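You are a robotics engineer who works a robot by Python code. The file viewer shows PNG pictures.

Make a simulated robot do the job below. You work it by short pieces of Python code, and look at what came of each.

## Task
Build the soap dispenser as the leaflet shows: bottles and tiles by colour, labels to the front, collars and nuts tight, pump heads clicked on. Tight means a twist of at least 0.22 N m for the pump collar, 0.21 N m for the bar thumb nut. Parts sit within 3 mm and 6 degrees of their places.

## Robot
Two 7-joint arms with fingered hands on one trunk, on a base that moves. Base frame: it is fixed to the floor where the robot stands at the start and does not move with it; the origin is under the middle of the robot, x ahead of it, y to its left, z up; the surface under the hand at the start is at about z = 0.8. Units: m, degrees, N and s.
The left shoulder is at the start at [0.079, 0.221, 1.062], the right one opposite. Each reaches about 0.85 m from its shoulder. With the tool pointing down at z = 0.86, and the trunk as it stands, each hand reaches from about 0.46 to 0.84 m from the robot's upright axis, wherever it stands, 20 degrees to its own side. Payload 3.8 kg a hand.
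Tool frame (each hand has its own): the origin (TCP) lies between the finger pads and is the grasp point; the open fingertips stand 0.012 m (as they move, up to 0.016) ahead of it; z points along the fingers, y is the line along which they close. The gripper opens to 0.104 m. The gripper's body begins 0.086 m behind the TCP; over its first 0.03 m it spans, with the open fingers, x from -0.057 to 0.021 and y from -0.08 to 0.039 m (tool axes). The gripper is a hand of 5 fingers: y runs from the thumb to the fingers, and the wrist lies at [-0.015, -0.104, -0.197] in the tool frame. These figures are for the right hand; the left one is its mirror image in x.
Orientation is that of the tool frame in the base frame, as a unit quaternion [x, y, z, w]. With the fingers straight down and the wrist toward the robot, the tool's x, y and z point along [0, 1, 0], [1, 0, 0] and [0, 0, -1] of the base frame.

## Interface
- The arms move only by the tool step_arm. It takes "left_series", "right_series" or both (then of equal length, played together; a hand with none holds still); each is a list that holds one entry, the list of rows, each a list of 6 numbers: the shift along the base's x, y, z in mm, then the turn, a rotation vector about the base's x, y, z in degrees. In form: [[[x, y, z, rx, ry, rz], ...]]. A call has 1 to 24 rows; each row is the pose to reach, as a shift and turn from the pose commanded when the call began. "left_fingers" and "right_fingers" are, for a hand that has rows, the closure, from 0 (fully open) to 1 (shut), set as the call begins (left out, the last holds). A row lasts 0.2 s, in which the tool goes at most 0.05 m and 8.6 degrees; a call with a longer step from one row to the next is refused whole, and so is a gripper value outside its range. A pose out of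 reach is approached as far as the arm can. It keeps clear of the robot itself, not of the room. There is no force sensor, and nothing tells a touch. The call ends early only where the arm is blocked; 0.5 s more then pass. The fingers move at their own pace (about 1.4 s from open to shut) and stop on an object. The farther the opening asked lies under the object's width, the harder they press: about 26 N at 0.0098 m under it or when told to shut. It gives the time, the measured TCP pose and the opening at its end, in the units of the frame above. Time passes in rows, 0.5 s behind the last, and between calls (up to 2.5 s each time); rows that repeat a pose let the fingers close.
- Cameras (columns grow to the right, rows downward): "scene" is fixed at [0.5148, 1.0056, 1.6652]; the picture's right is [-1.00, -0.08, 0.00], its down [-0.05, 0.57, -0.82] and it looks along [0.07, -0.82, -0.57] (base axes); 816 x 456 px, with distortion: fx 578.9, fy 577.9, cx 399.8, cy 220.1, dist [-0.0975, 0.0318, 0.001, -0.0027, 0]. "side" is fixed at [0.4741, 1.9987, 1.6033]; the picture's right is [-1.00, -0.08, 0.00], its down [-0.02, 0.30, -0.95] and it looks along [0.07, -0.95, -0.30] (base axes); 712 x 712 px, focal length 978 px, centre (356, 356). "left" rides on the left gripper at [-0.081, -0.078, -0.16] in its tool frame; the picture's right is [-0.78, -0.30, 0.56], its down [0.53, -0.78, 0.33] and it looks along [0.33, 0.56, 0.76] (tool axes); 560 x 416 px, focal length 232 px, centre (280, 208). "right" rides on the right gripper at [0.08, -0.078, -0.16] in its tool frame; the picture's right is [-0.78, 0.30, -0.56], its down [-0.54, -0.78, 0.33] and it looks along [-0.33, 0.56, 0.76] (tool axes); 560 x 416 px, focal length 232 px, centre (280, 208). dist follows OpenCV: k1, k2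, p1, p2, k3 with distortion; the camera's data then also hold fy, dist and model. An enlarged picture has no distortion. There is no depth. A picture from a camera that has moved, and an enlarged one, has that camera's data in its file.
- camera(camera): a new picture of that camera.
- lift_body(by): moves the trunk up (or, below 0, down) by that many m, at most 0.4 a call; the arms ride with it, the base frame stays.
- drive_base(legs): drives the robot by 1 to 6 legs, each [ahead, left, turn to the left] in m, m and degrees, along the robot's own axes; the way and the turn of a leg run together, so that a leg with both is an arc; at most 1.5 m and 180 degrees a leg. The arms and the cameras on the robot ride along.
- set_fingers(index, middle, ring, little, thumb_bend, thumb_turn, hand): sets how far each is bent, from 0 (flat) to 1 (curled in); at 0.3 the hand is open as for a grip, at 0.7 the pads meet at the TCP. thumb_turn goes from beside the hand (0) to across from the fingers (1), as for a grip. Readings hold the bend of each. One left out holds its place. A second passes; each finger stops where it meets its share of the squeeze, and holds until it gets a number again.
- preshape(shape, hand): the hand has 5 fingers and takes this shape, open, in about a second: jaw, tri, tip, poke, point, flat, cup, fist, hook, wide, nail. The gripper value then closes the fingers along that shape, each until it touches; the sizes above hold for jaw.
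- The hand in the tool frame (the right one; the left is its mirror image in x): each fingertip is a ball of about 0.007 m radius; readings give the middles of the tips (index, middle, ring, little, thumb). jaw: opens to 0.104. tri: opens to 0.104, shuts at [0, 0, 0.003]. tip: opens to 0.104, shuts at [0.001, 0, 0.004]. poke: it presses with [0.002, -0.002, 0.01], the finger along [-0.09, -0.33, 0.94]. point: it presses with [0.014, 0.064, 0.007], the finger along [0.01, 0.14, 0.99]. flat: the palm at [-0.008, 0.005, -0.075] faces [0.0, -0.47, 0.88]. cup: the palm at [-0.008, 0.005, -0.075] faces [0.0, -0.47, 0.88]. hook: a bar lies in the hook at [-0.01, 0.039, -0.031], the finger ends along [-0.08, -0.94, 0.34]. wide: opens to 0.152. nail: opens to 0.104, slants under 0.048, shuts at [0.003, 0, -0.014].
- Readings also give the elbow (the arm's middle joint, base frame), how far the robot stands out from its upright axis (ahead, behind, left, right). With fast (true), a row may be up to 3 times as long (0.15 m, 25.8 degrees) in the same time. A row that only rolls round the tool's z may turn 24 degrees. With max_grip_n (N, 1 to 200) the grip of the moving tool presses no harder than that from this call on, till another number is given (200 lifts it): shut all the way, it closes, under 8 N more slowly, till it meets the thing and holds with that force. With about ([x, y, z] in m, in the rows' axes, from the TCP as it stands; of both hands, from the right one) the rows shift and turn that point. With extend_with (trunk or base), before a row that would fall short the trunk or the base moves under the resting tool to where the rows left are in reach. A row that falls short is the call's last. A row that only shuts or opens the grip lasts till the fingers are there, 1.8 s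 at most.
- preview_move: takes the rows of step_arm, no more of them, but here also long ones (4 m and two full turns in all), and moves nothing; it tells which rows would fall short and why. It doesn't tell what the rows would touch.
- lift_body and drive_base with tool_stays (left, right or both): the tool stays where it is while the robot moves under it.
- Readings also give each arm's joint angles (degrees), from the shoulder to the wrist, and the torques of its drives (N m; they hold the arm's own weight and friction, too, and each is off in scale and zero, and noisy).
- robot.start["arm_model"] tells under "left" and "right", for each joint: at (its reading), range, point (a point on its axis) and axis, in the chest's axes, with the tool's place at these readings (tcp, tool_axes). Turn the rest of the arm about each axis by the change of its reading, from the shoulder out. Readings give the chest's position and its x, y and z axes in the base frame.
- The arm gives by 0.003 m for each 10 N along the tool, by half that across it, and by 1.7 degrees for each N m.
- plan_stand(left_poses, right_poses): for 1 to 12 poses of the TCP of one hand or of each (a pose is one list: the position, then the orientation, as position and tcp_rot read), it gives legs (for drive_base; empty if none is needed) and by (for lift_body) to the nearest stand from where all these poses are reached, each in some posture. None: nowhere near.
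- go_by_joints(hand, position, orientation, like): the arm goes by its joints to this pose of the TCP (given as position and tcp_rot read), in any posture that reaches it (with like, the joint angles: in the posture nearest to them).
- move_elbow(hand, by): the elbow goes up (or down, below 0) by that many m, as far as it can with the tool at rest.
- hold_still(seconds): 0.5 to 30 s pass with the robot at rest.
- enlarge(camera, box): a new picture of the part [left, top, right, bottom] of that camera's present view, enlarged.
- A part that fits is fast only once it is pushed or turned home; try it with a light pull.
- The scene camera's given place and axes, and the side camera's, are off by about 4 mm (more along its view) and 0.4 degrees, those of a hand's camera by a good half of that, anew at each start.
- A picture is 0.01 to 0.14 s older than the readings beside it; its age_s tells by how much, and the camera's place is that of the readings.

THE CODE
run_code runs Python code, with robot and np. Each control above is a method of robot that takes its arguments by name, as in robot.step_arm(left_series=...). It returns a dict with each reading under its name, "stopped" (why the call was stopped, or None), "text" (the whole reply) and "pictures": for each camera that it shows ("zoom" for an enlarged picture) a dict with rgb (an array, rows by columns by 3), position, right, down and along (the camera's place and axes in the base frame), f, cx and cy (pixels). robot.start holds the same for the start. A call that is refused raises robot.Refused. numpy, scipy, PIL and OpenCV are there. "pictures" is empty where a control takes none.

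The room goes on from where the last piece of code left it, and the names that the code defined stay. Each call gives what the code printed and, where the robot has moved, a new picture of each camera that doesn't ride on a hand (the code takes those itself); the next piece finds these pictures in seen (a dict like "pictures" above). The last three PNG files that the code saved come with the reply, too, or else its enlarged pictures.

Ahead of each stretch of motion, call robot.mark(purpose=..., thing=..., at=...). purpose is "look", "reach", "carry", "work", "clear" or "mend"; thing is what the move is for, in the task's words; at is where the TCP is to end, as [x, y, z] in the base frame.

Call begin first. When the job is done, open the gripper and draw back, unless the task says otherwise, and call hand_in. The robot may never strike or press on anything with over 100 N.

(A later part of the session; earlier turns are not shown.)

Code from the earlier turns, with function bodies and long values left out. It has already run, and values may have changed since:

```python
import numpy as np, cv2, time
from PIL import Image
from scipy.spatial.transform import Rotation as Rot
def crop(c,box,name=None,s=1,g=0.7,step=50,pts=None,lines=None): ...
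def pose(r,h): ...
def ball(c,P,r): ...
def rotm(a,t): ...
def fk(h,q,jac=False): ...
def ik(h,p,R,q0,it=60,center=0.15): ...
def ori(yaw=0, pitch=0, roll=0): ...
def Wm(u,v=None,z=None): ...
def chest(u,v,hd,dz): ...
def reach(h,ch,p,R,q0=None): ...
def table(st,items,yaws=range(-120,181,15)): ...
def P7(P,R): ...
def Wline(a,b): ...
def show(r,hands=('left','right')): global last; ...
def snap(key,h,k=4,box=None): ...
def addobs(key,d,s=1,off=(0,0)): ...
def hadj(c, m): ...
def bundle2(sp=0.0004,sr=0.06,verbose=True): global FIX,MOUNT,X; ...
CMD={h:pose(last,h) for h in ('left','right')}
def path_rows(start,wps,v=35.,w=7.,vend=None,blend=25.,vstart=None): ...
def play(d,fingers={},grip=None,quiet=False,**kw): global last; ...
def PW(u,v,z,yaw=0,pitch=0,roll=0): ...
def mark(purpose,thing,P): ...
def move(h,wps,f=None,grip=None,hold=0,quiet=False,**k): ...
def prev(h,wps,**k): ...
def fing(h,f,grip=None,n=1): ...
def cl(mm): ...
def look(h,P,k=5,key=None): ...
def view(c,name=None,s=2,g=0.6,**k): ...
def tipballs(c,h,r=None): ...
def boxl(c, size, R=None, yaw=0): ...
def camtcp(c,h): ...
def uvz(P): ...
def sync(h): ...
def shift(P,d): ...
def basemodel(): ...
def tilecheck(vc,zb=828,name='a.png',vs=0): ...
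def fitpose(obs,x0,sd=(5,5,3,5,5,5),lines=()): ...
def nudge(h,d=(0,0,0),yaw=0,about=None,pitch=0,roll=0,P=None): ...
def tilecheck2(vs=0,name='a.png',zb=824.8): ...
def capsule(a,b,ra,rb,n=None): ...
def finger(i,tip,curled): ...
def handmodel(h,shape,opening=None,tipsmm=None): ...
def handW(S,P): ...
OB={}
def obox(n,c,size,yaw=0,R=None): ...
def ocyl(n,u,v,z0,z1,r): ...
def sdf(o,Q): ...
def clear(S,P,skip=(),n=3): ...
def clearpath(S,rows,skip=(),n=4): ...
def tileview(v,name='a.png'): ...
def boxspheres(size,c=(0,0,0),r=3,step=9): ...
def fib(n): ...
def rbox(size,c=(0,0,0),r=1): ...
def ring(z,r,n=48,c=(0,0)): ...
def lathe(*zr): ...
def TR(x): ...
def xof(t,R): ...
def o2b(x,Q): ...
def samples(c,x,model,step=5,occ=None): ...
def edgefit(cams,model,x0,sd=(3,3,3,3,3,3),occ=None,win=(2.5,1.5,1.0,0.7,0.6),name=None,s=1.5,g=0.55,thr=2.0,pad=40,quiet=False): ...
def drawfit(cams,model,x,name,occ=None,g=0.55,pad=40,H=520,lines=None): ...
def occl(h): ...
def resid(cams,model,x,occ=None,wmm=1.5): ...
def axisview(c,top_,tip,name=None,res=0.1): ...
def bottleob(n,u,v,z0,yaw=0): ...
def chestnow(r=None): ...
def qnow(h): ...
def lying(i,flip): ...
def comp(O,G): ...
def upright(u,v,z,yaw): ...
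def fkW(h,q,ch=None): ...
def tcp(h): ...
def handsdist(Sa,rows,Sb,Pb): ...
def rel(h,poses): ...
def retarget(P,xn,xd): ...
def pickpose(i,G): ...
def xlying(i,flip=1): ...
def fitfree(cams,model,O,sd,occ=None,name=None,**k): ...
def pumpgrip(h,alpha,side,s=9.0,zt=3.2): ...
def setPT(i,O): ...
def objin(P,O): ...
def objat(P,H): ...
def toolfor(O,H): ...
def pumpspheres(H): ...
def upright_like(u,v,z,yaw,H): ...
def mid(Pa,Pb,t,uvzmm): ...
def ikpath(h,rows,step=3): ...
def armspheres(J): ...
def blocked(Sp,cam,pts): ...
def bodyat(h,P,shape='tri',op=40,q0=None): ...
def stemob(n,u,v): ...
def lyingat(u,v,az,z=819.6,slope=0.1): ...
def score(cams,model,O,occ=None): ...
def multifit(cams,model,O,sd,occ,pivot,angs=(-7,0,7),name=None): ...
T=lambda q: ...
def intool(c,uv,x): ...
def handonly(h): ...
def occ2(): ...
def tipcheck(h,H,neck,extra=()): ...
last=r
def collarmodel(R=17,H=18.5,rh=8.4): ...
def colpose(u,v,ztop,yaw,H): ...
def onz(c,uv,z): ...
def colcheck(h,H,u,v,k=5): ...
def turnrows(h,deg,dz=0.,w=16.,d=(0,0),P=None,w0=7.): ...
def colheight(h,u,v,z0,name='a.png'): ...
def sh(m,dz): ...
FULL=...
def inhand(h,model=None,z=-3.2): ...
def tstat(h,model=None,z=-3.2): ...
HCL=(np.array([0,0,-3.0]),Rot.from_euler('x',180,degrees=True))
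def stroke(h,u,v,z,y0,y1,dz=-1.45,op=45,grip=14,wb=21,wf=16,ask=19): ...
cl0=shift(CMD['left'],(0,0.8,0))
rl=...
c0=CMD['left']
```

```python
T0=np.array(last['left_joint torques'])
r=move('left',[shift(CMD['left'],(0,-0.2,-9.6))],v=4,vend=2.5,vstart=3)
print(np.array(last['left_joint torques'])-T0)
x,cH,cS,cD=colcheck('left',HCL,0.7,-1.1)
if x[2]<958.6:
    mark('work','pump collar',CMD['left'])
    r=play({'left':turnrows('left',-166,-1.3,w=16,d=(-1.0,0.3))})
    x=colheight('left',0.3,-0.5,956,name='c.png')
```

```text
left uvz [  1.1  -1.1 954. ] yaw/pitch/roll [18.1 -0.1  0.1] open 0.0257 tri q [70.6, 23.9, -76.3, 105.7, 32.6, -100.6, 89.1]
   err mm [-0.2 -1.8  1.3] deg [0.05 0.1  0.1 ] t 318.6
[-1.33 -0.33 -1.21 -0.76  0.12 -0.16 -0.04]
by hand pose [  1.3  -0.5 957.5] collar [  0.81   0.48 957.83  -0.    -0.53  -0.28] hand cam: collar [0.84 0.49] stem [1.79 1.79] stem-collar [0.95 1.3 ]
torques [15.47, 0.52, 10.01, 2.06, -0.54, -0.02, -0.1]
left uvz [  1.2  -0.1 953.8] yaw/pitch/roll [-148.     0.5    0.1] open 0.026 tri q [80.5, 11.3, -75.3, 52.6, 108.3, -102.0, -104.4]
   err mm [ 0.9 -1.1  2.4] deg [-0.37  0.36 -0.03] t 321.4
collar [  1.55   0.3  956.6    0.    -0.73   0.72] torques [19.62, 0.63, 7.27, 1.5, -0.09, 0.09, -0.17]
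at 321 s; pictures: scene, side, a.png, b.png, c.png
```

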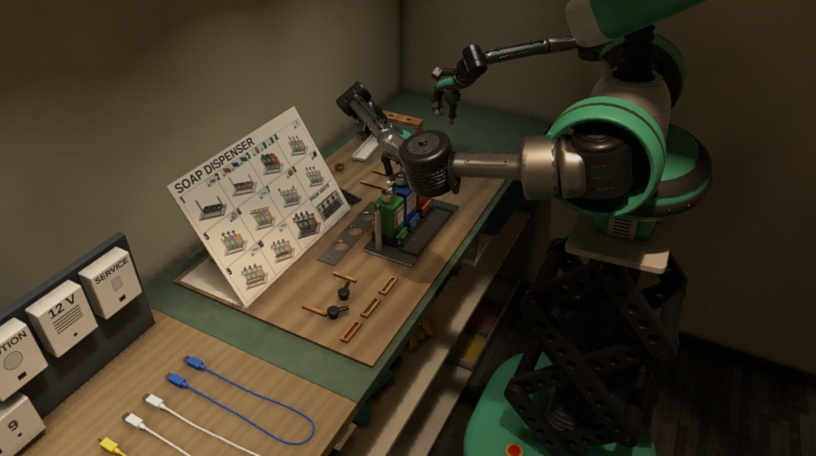

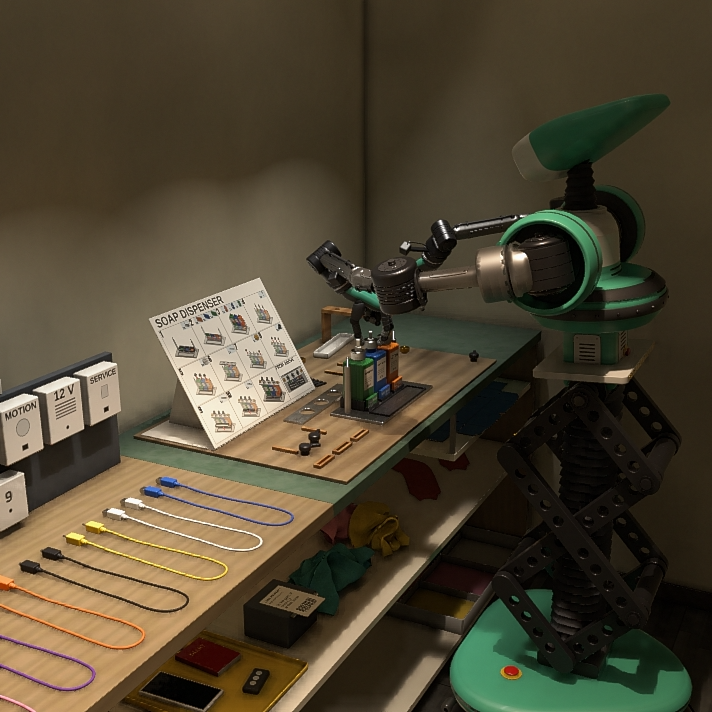

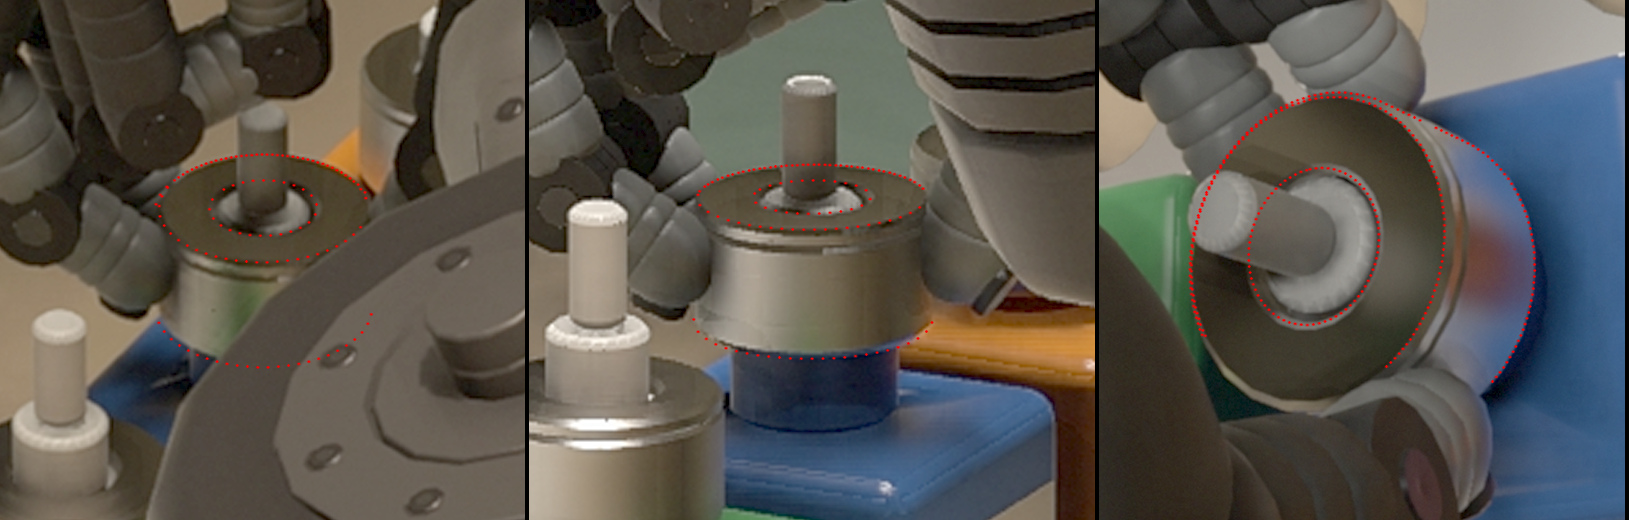

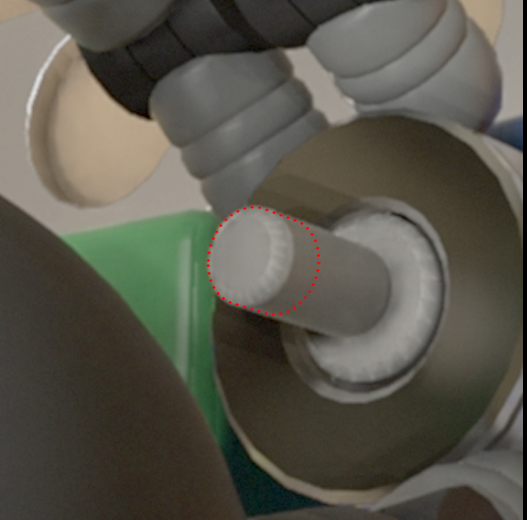

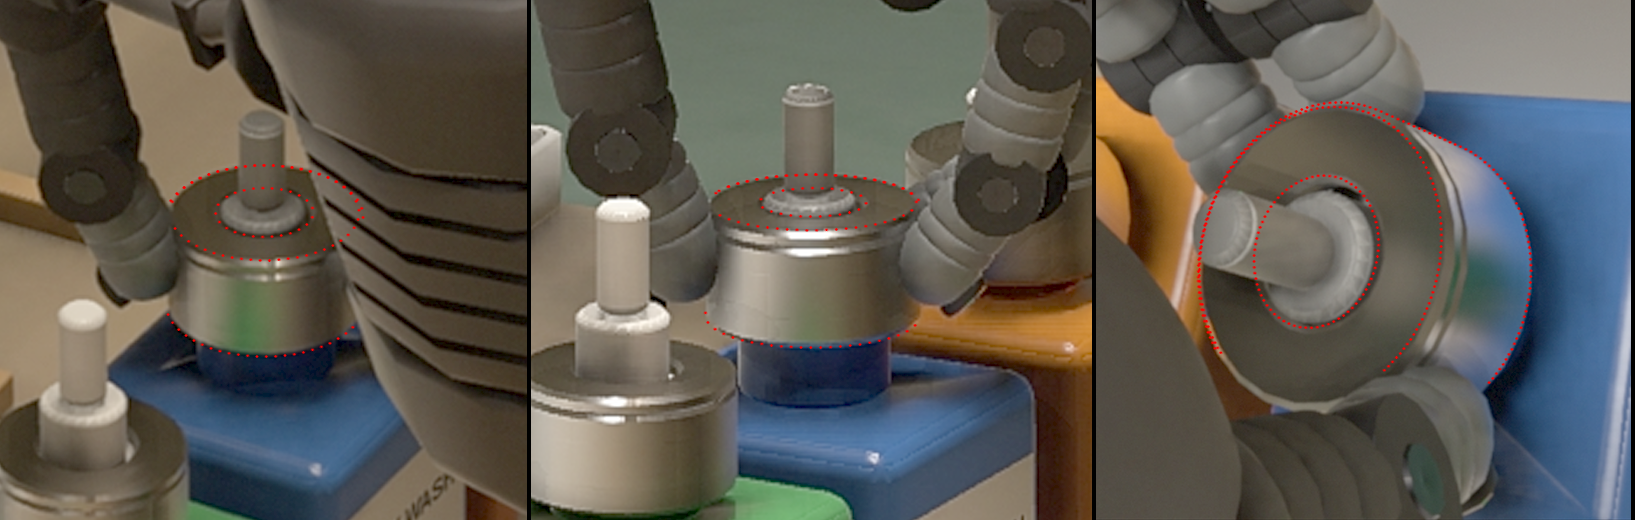

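```python
zc=956.3
for i in range(5):
    r=stroke('left',-0.2,0.9,zc-3.9,24,-149,op=44)
    x=colheight('left',0.3,-0.3,zc-1.45,name='abc'[i%3]+'.png'); dzc=zc-x[2]; zc=0.6*(zc-1.45)+0.4*x[2]
    if last['left_joint torques'][6]<-0.27 or dzc<0.2 or r['stopped'] or last['left_opening']<0.022: break
```

```text
left uvz [  0.3  -1.  953.2] yaw/pitch/roll [-149.     0.4   -0.1] open 0.0273 tri q [80.7, 10.8, -75.9, 52.4, 108.4, -102.3, -105.0]
   err mm [ 0.5 -1.9  2.2] deg [-0.11  0.4  -0.  ] t 328.9
collar [ -1.05  -2.19 954.95  -0.    -0.22   0.93] torques [20.13, 0.18, 7.81, 2.56, 0.35, -0.09, -0.12]
left uvz [  1.6  -0.4 950.9] yaw/pitch/roll [-148.7    0.     0.2] open 0.0284 tri q [80.9, 11.2, -76.7, 52.8, 108.8, -101.5, -105.2]
   err mm [ 1.8 -1.3  1.3] deg [-0.14 -0.07  0.32] t 336.2
collar [  0.26  -1.24 953.57  -0.    -0.56   0.95] torques [21.52, 0.45, 8.62, 2.04, 0.23, -0.05, -0.05]
left uvz [ -0.1   0.5 949.1] yaw/pitch/roll [-149.     0.5    0.1] open 0.0274 tri q [80.4, 11.1, -76.1, 52.5, 108.4, -101.9, -105.4]
   err mm [ 0.1 -0.4  0.9] deg [-0.36  0.36 -0.  ] t 343.6
collar [ -1.5   -1.4  952.3    0.    -0.04   0.99] torques [20.56, 0.64, 8.03, 3.01, 0.29, -0.09, -0.04]
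left uvz [ -0.1  -1.  947.6] yaw/pitch/roll [-149.     0.1   -0.2] open 0.0272 tri q [80.4, 10.8, -76.4, 52.3, 108.1, -101.8, -105.4]
   err mm [ 0.1 -1.9  0.8] deg [ 0.07  0.22 -0.  ] t 351.1
collar [ -0.14  -3.   950.01   0.     0.09   0.53] torques [20.24, 0.45, 9.3, 2.1, 0.37, 0.02, -0.02]
left uvz [ -0.9  -0.3 946.6] yaw/pitch/roll [-149.     0.1    0.2] open 0.0283 tri q [80.6, 11.2, -77.1, 52.8, 108.9, -101.0, -105.5]
   err mm [-0.7 -1.2  1.5] deg [-0.25 -0.04 -0.  ] t 358.7
collar [ -0.38  -1.51 949.43   0.    -0.47   0.87] torques [21.21, -0.04, 8.42, 1.95, 0.26, -0.12, -0.04]
at 359 s; pictures: scene, side, c.png, a.png, b.png
```

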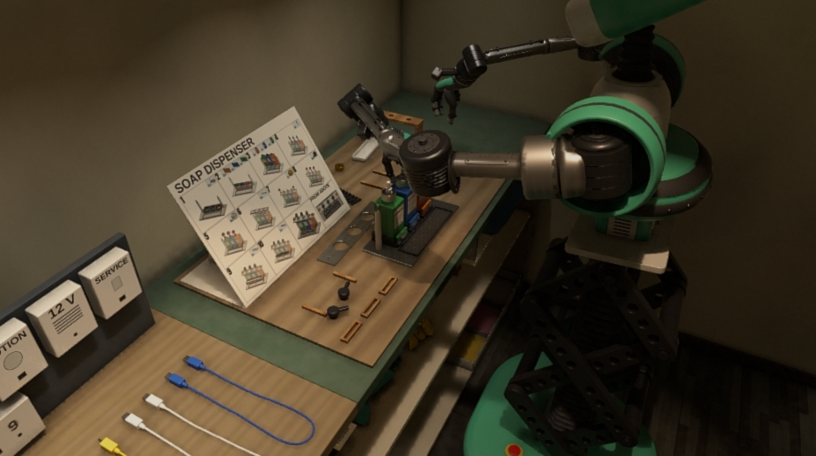

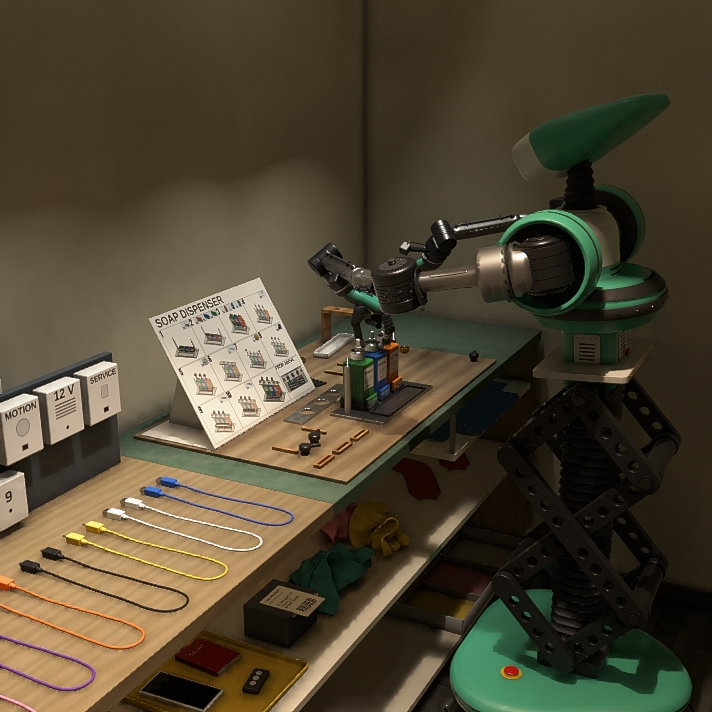

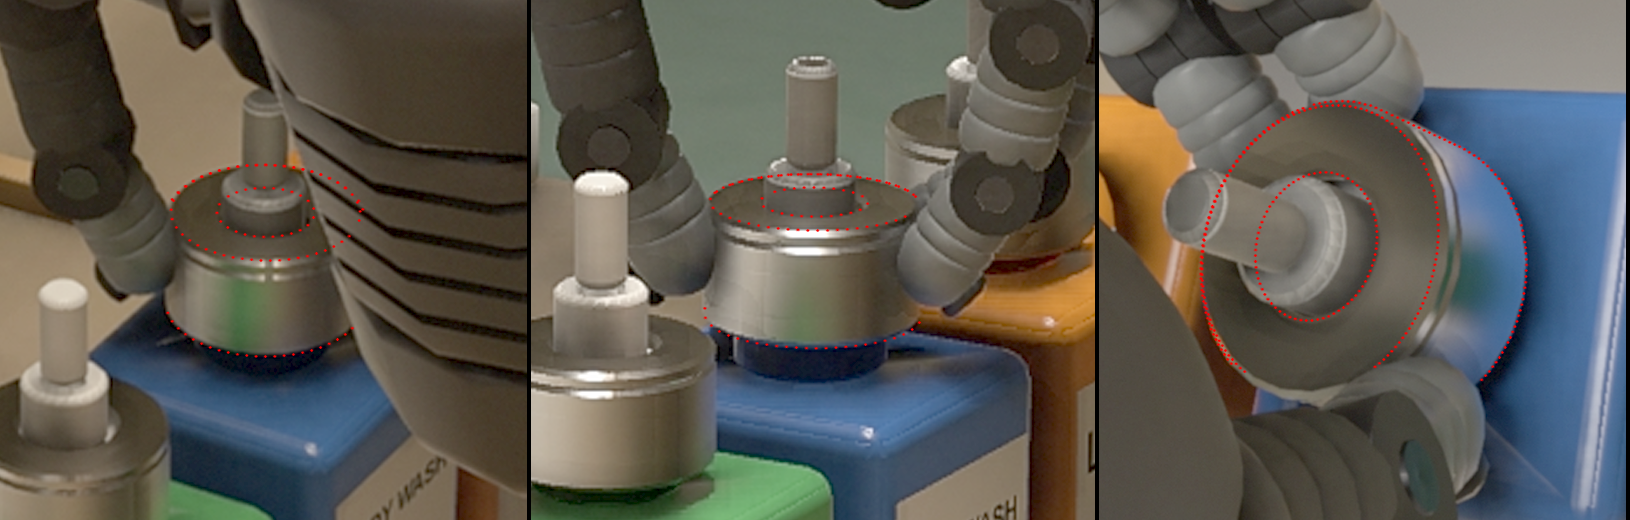

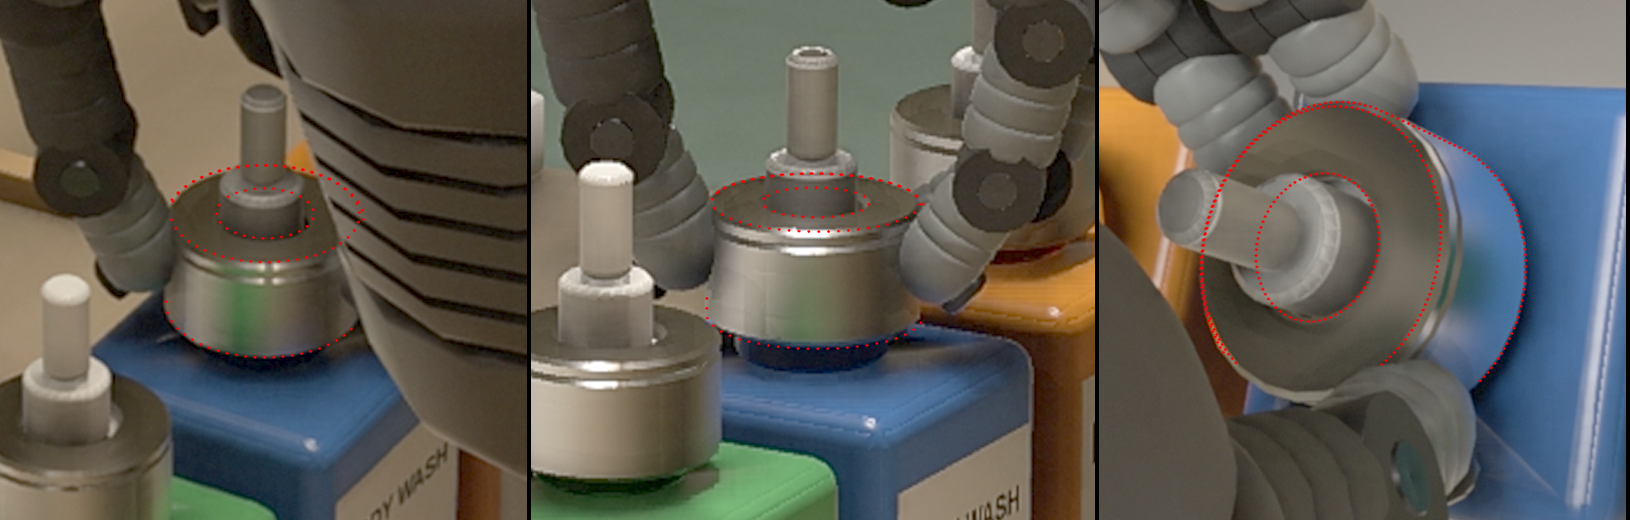

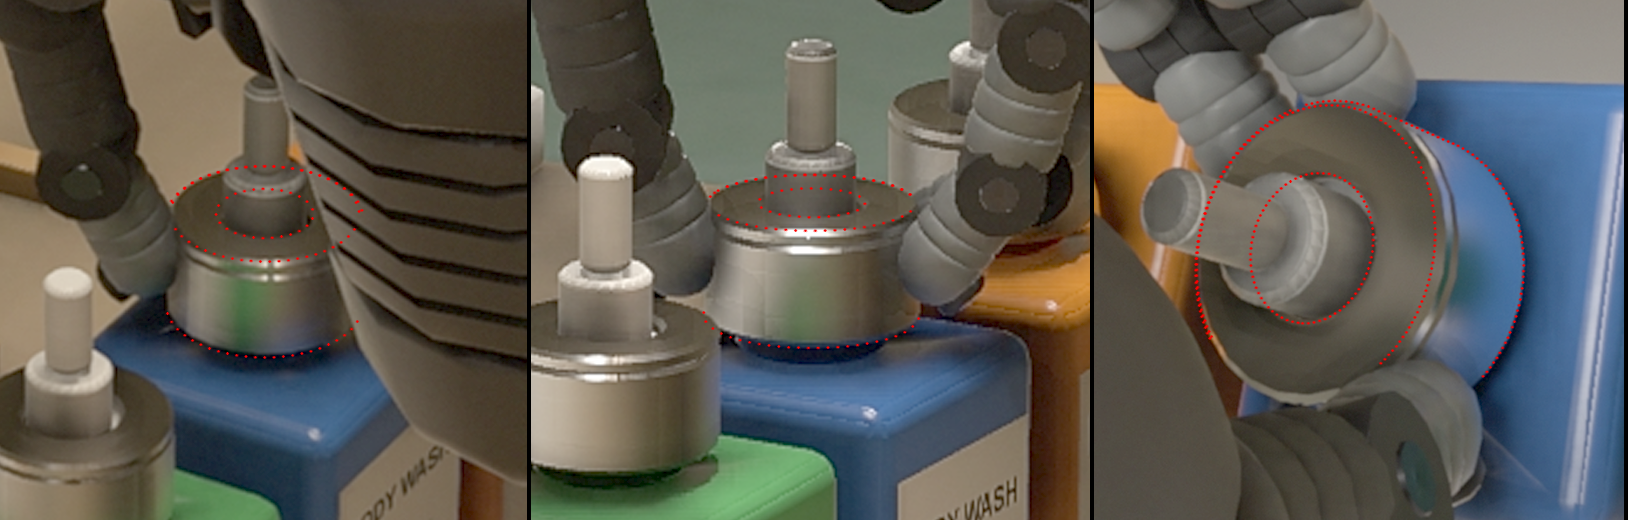

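```python
r=stroke('left',-0.3,1.2,944.4,22,-38,dz=-0.45,grip=22,wf=12,ask=20,op=44)
t7,F,q=tstat('left')
for i in range(9):
    if t7<-0.34 or abs(F[4][0])>5.5 or abs(q[0])>3: break
    r=play({'left':turnrows('left',-10,-0.08,w=6,w0=5) if t7>-0.15 else [nudge('left',yaw=-6)]},quiet=True); t7,F,q=tstat('left')
```

```text
left uvz [  1.8  -0.5 944.8] yaw/pitch/roll [-37.7   0.2  -0.1] open 0.0268 tri q [75.8, 40.3, -81.5, 108.8, 55.3, -59.2, 35.0]
   err mm [ 2.1 -1.7  0.8] deg [-0.18 -0.14  0.27] t 365.1
yaw -38.0 (-37.7) T567 [-0.43, 0.54, -0.02] T1 16.87 idx [-8.2 21.   3.8] mid [ 8.9 20.3  3.8] thumb [  0.6 -20.3   2.8] open 26.8 part [-0.6  1.2 -3.1]
yaw -48.0 (-47.6) T567 [-0.23, 0.73, -0.13] T1 17.21 idx [-9.2 20.8  4. ] mid [ 8.9 20.3  3.8] thumb [ -0.1 -21.7   2.8] open 26.4 part [-0.6  0.9 -3.3]
yaw -58.0 (-57.6) T567 [-0.15, 0.74, -0.17] T1 16.87 idx [-9.4 20.7  3.6] mid [ 8.6 18.7  3.4] thumb [ -1.9 -19.9   2.5] open 27.8 part [-1.2  1.1 -3.4]
yaw -64.0 (-63.6) T567 [-0.05, 0.65, -0.14] T1 17.38 idx [-9.7 20.   3. ] mid [ 8.7 18.3  3.3] thumb [ -2.  -20.1   2. ] open 26.8 part [-1.   1.  -3.3]
yaw -74.0 (-73.5) T567 [0.22, 0.44, -0.2] T1 16.79 idx [-9.6 20.5  4.2] mid [ 8.8 19.1  3.3] thumb [ -2.  -19.9   3.1] open 26.1 part [-1.3  1.  -3.2]
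yaw -80.0 (-79.3) T567 [0.32, 0.48, -0.24] T1 17.08 idx [-9.6 20.5  4.2] mid [ 9.9 18.3  3.5] thumb [ -2.  -19.9   3.1] open 26.2 part [-1.5  1.2 -3.2]
yaw -86.0 (-85.2) T567 [0.53, 0.12, -0.33] T1 16.31 idx [-9.6 20.5  4.2] mid [ 9.9 18.3  3.5] thumb [ -2.  -19.9   3.1] open 26.2 part [-2.3  1.4 -3.3]
yaw -92.0 (-92.0) T567 [-0.01, 0.17, -0.11] T1 18.83 idx [-8.6 18.   2.9] mid [ 8.5 11.7  1.3] thumb [ 12.1 -10.9  -1. ] open 21.7 part [-1.1  2.5 -3.4]
at 370 s; pictures: scene, side, c.png
```

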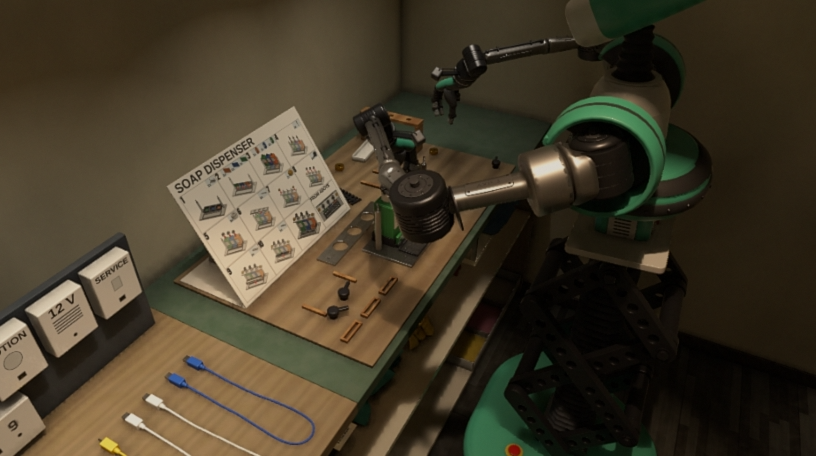

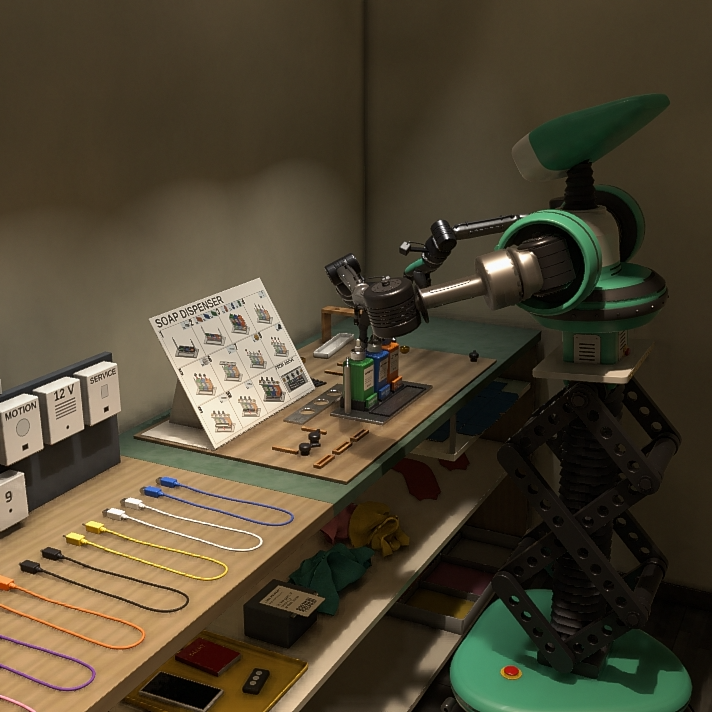

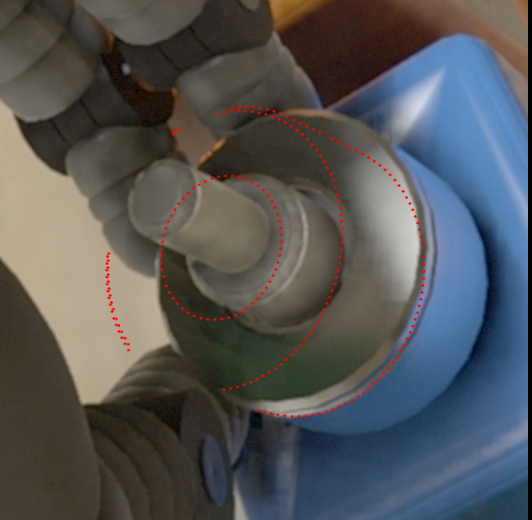

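```python
cS=look('scene',Wm(0,0,905),5); cL=look('left',Wm(-5,0,920),2); cD=look('side',Wm(0,0,905),6)
Ob=multifit([cD,cL],FULL,(np.array([-7,0,948.5]),Rot.from_euler('yz',[-3,-3],degrees=True)),(3,3,2,3,2,2),occl('left'),np.array([0,0,-132.]),angs=(-2,0,2),name='a.png'); print(Ob[1].as_rotvec(degrees=True))
view(cD,'b.png',s=1.4)
```

```text
score 16.7 fit [ -9.81   1.   948.41] axis [-0.0652 -0.0066  0.9979] moved [-0.24 -0.06 -0.04  0.56  0.14  0.01]
[ 0.304  -3.7424  2.2058]
at 370 s; pictures: a.png, b.png
```

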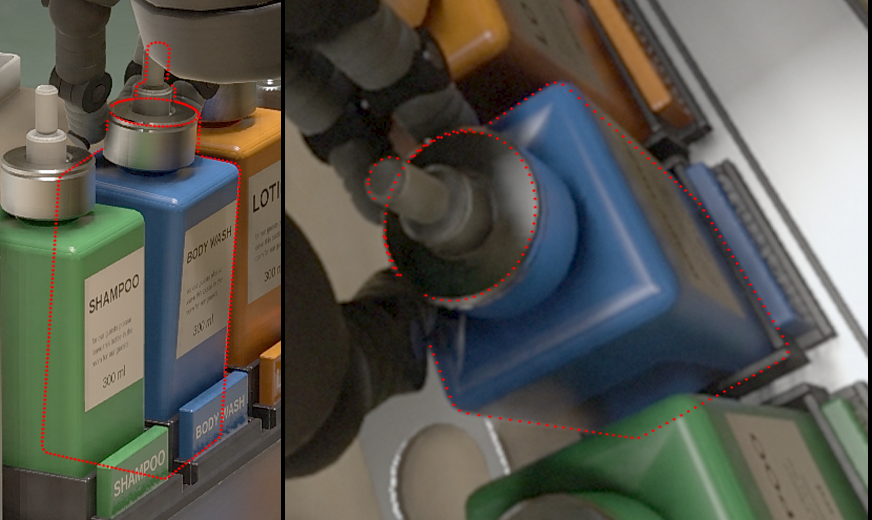

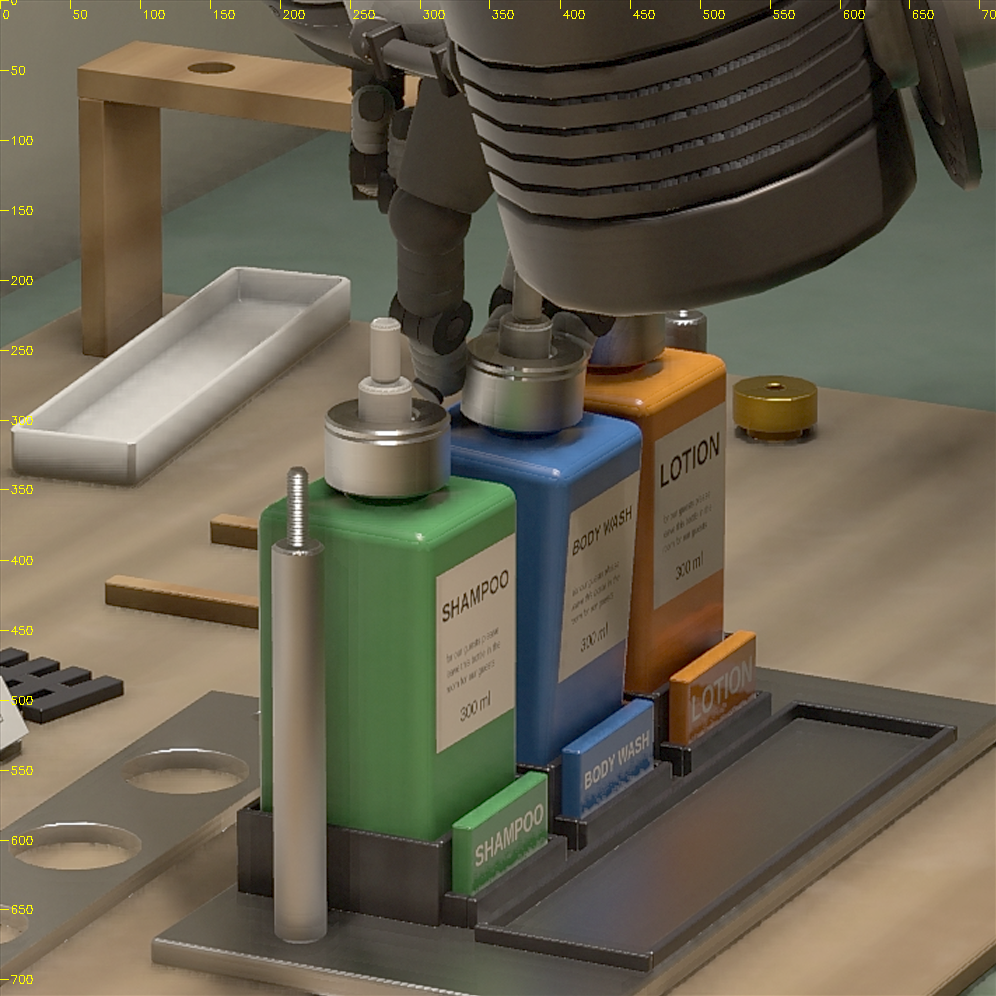

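```python
mark('mend','blue bottle',CMD['left'])
r=fing('left',cl(44)); print(last['left_joint torques'],last['left_fingertips'])
cL=look('left',Wm(-5,0,920),2); cD=look('side',Wm(0,0,905),6)
Ob=multifit([cD,cL],FULL,(np.array([-2,0,948.]),Rot.from_euler('yz',[-0.5,1],degrees=True)),(3,3,2,3,2,2),occl('left'),np.array([0,0,-132.]),angs=(-2,0,2),name='a.png'); print(Ob[1].as_rotvec(degrees=True)); print(inhand('left'))
```

```text
left uvz [ -0.4  -0.1 943.7] yaw/pitch/roll [-92.    0.   -0.2] open 0.0437 tri q [75.2, 33.8, -76.0, 86.9, 100.1, -65.1, -46.5]
   err mm [-0.1 -1.3 -0. ] deg [-0.04  0.23  0.01] t 371.2
[19.13, 1.51, 12.38, 2.65, 0.22, 0.44, -0.02] [[-0.0082, 0.0301, 0.0049], [0.0085, 0.0287, 0.0044], [0.0249, -0.0069, -0.0542], [0.0361, -0.0078, -0.0617], [0.0002, -0.0309, 0.0028]]
score 17.2 fit [  0.77  -0.31 947.9 ] axis [ 0.012  -0.009   0.9999] moved [-0.1   0.13  0.17  0.31  0.02 -0.06]
[ 0.5111  0.6917 -0.3643]
[ 0.7191 -0.8874 -3.3029]
at 371 s; pictures: scene, side, a.png, c.png
```

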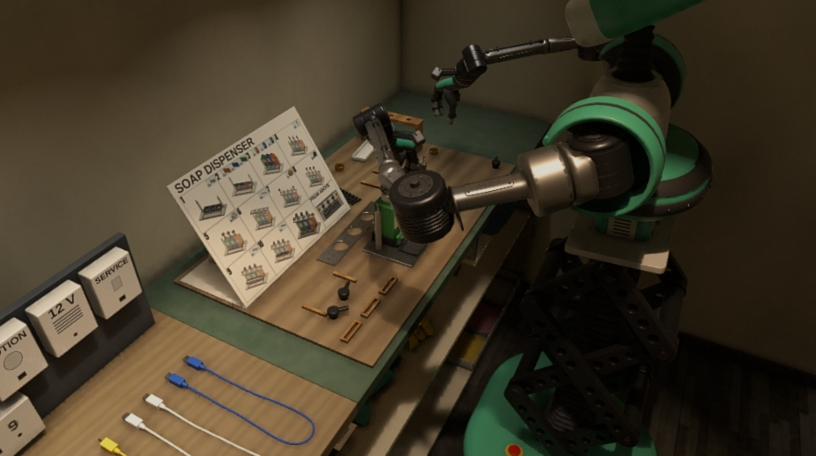

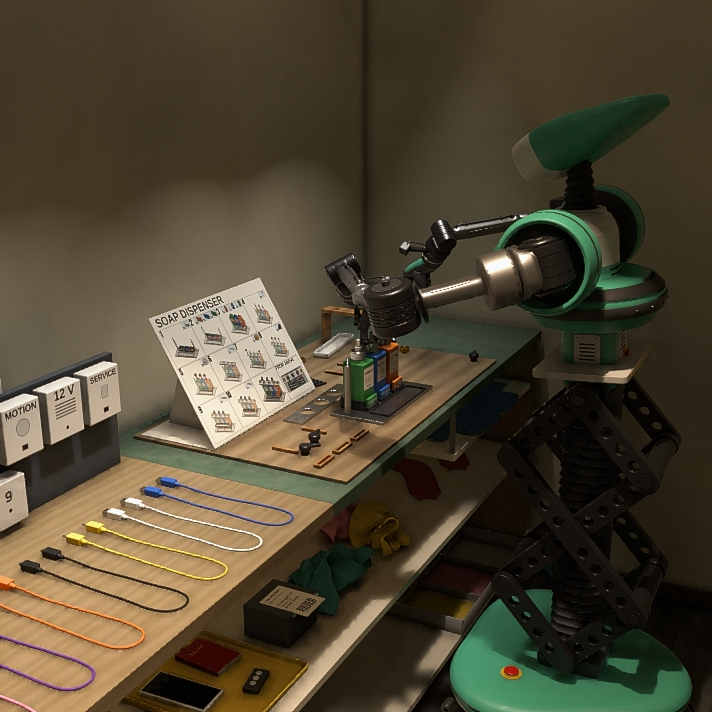

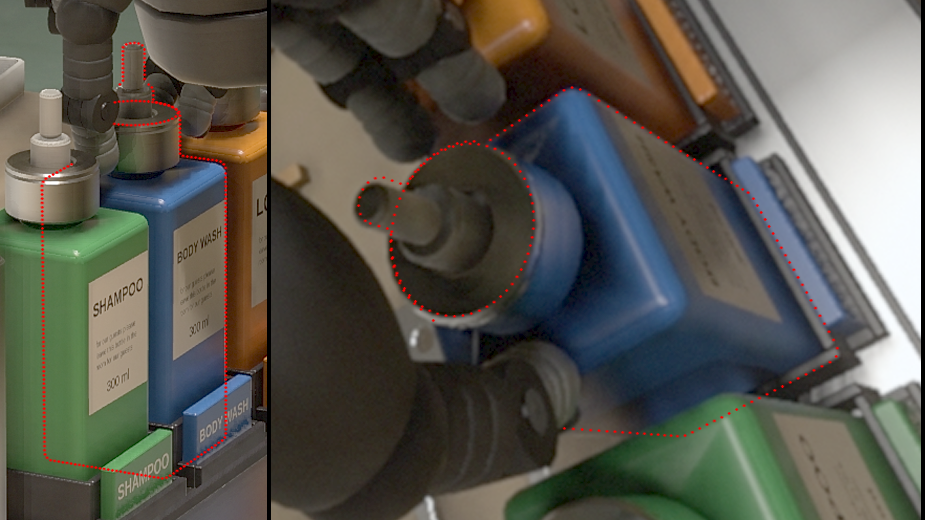

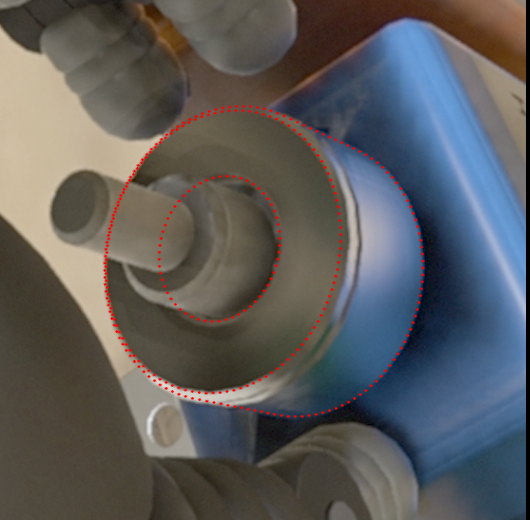

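```python
mark('work','pump collar',CMD['left'])
r=play({'left':[nudge('left',(-0.3,0.3,0),yaw=5),nudge('left',(-0.5,0.6,0),yaw=14),nudge('left',(-0.5,0.6,0),yaw=20)]},quiet=True)
r=play({'left':[CMD['left']]*2+[nudge('left',yaw=-4),nudge('left',yaw=-8)]},{'left':cl(19)},grip=24,quiet=True); t7,F,q=tstat('left')
for i in range(5):
    if t7<-0.31 or abs(F[4][0])>5.0 or q[0]<-1.9: break
    r=play({'left':[nudge('left',yaw=-4)]},quiet=True); t7,F,q=tstat('left')
```

```text
yaw -80.0 (-79.8) T567 [0.22, 0.49, -0.15] T1 18.68 idx [-9.3 20.2  4.4] mid [ 8.  20.6  3.6] thumb [ -2.8 -20.1   3.3] open 26.7 part [ 0.   1.6 -3. ]
yaw -84.0 (-83.6) T567 [0.24, 0.4, -0.12] T1 17.97 idx [-8.2 20.1  2.9] mid [ 8.9 20.3  2.7] thumb [ -3.6 -20.3   3.5] open 26.2 part [ 0.   1.  -3.1]
yaw -88.0 (-87.6) T567 [0.26, 0.36, -0.22] T1 17.49 idx [-8.2 20.1  2.9] mid [ 8.9 20.3  2.7] thumb [ -3.6 -20.3   3.5] open 27.0 part [ 0.2  0.8 -3.2]
yaw -92.0 (-91.4) T567 [0.07, 0.64, -0.4] T1 17.71 idx [-8.7 18.6  2.5] mid [ 8.9 20.3  2.7] thumb [ -2.  -20.3   3. ] open 26.5 part [ 3.1  0.9 -3.3]
at 377 s; pictures: scene, side, c.png
```

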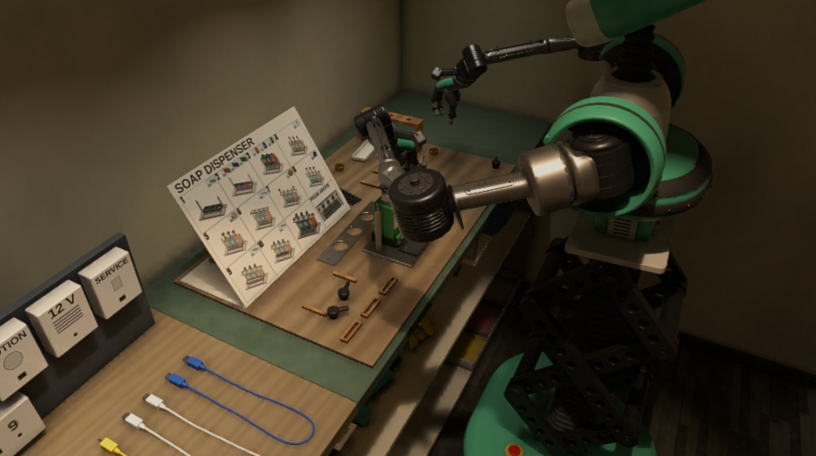

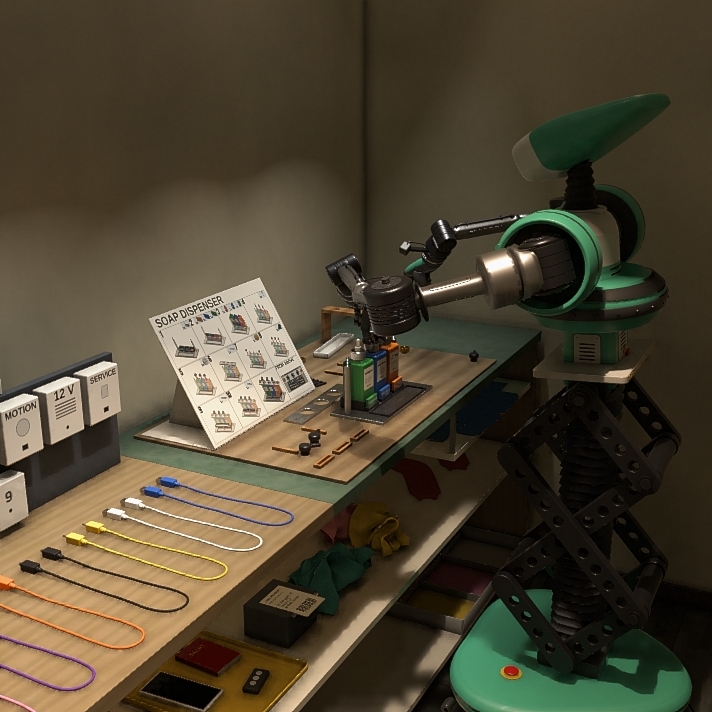

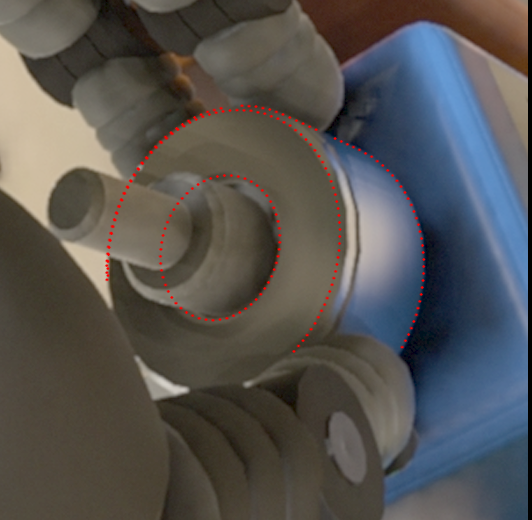

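```python
mark('clear','pump collar',shift(CMD['left'],(0,0,50)))
r=play({'left':[nudge('left',yaw=4),nudge('left',yaw=9)]},quiet=True)
r=fing('left',cl(44)); print(last['left_joint torques'])
cL=look('left',Wm(-5,0,920),2); cD=look('side',Wm(0,0,905),6)
Ob=fitfree([cD,cL],FULL,(np.array([0.5,0,947.8]),Rot.from_euler('z',-2,degrees=True)),(3,3,2,3,1,1),occl('left'),name='a.png',win=(4,2.5,1.5,1,.7)); print(Ob[1].as_rotvec(degrees=True))
ocyl('c_blue',0.3,0,928.7,947.7,17)
cD=look('side',Wm(90,180,812),6); cS=look('scene',Wm(90,160,812),6); cLb=look('left',Wm(90,80,812),2)
Image.fromarray(np.hstack([crop(cD,[236,256,476,456],s=4),crop(cS,[280,130,520,330],s=4)])).save('b.png'); view(cLb,'c.png',s=2)
print(OB['bar'],OB['base'],OB['leaflet'])
```

```text
left uvz [  0.8  -0.1 942.9] yaw/pitch/roll [-83.    0.1  -0.1] open 0.0447 tri q [76.2, 36.7, -78.5, 91.7, 96.1, -59.2, -35.2]
   err mm [ 1.6 -1.9 -0.8] deg [-0.14  0.08 -0.02] t 379.4
[18.7, 1.3, 12.55, 2.51, 0.14, 0.5, -0.03]
fit [ -1.7   -0.63 947.53] axis [-0.0176 -0.0054  0.9998] moved [-2.2  -0.63 -0.27 -1.87  1.    0.34]
[ 0.3445 -0.9988 -3.8771]
('box', array([ 90.8,  81.3, 810. ]), array([ 24. , 136. ,   3.5]), array([[ 0.9995,  0.0332,  0.    ],
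       [-0.0332,  0.9995, -0.    ],
       [-0.    ,  0.    ,  1.    ]])) ('box', array([-31.3,   0. , 810.5]), array([ 66., 139.,   4.]), array([[1., 0., 0.],
       [0., 1., 0.],
       [0., 0., 1.]])) ('box', array([225.6387, 213.    , 942.2264]), array([  2.    , 210.5   , 150.0995]), array([[ 0.8676,  0.    ,  0.4973],
       [ 0.    ,  1.    ,  0.    ],
       [-0.4973,  0.    ,  0.8676]]))
at 379 s; pictures: scene, side, a.png, b.png, c.png
```

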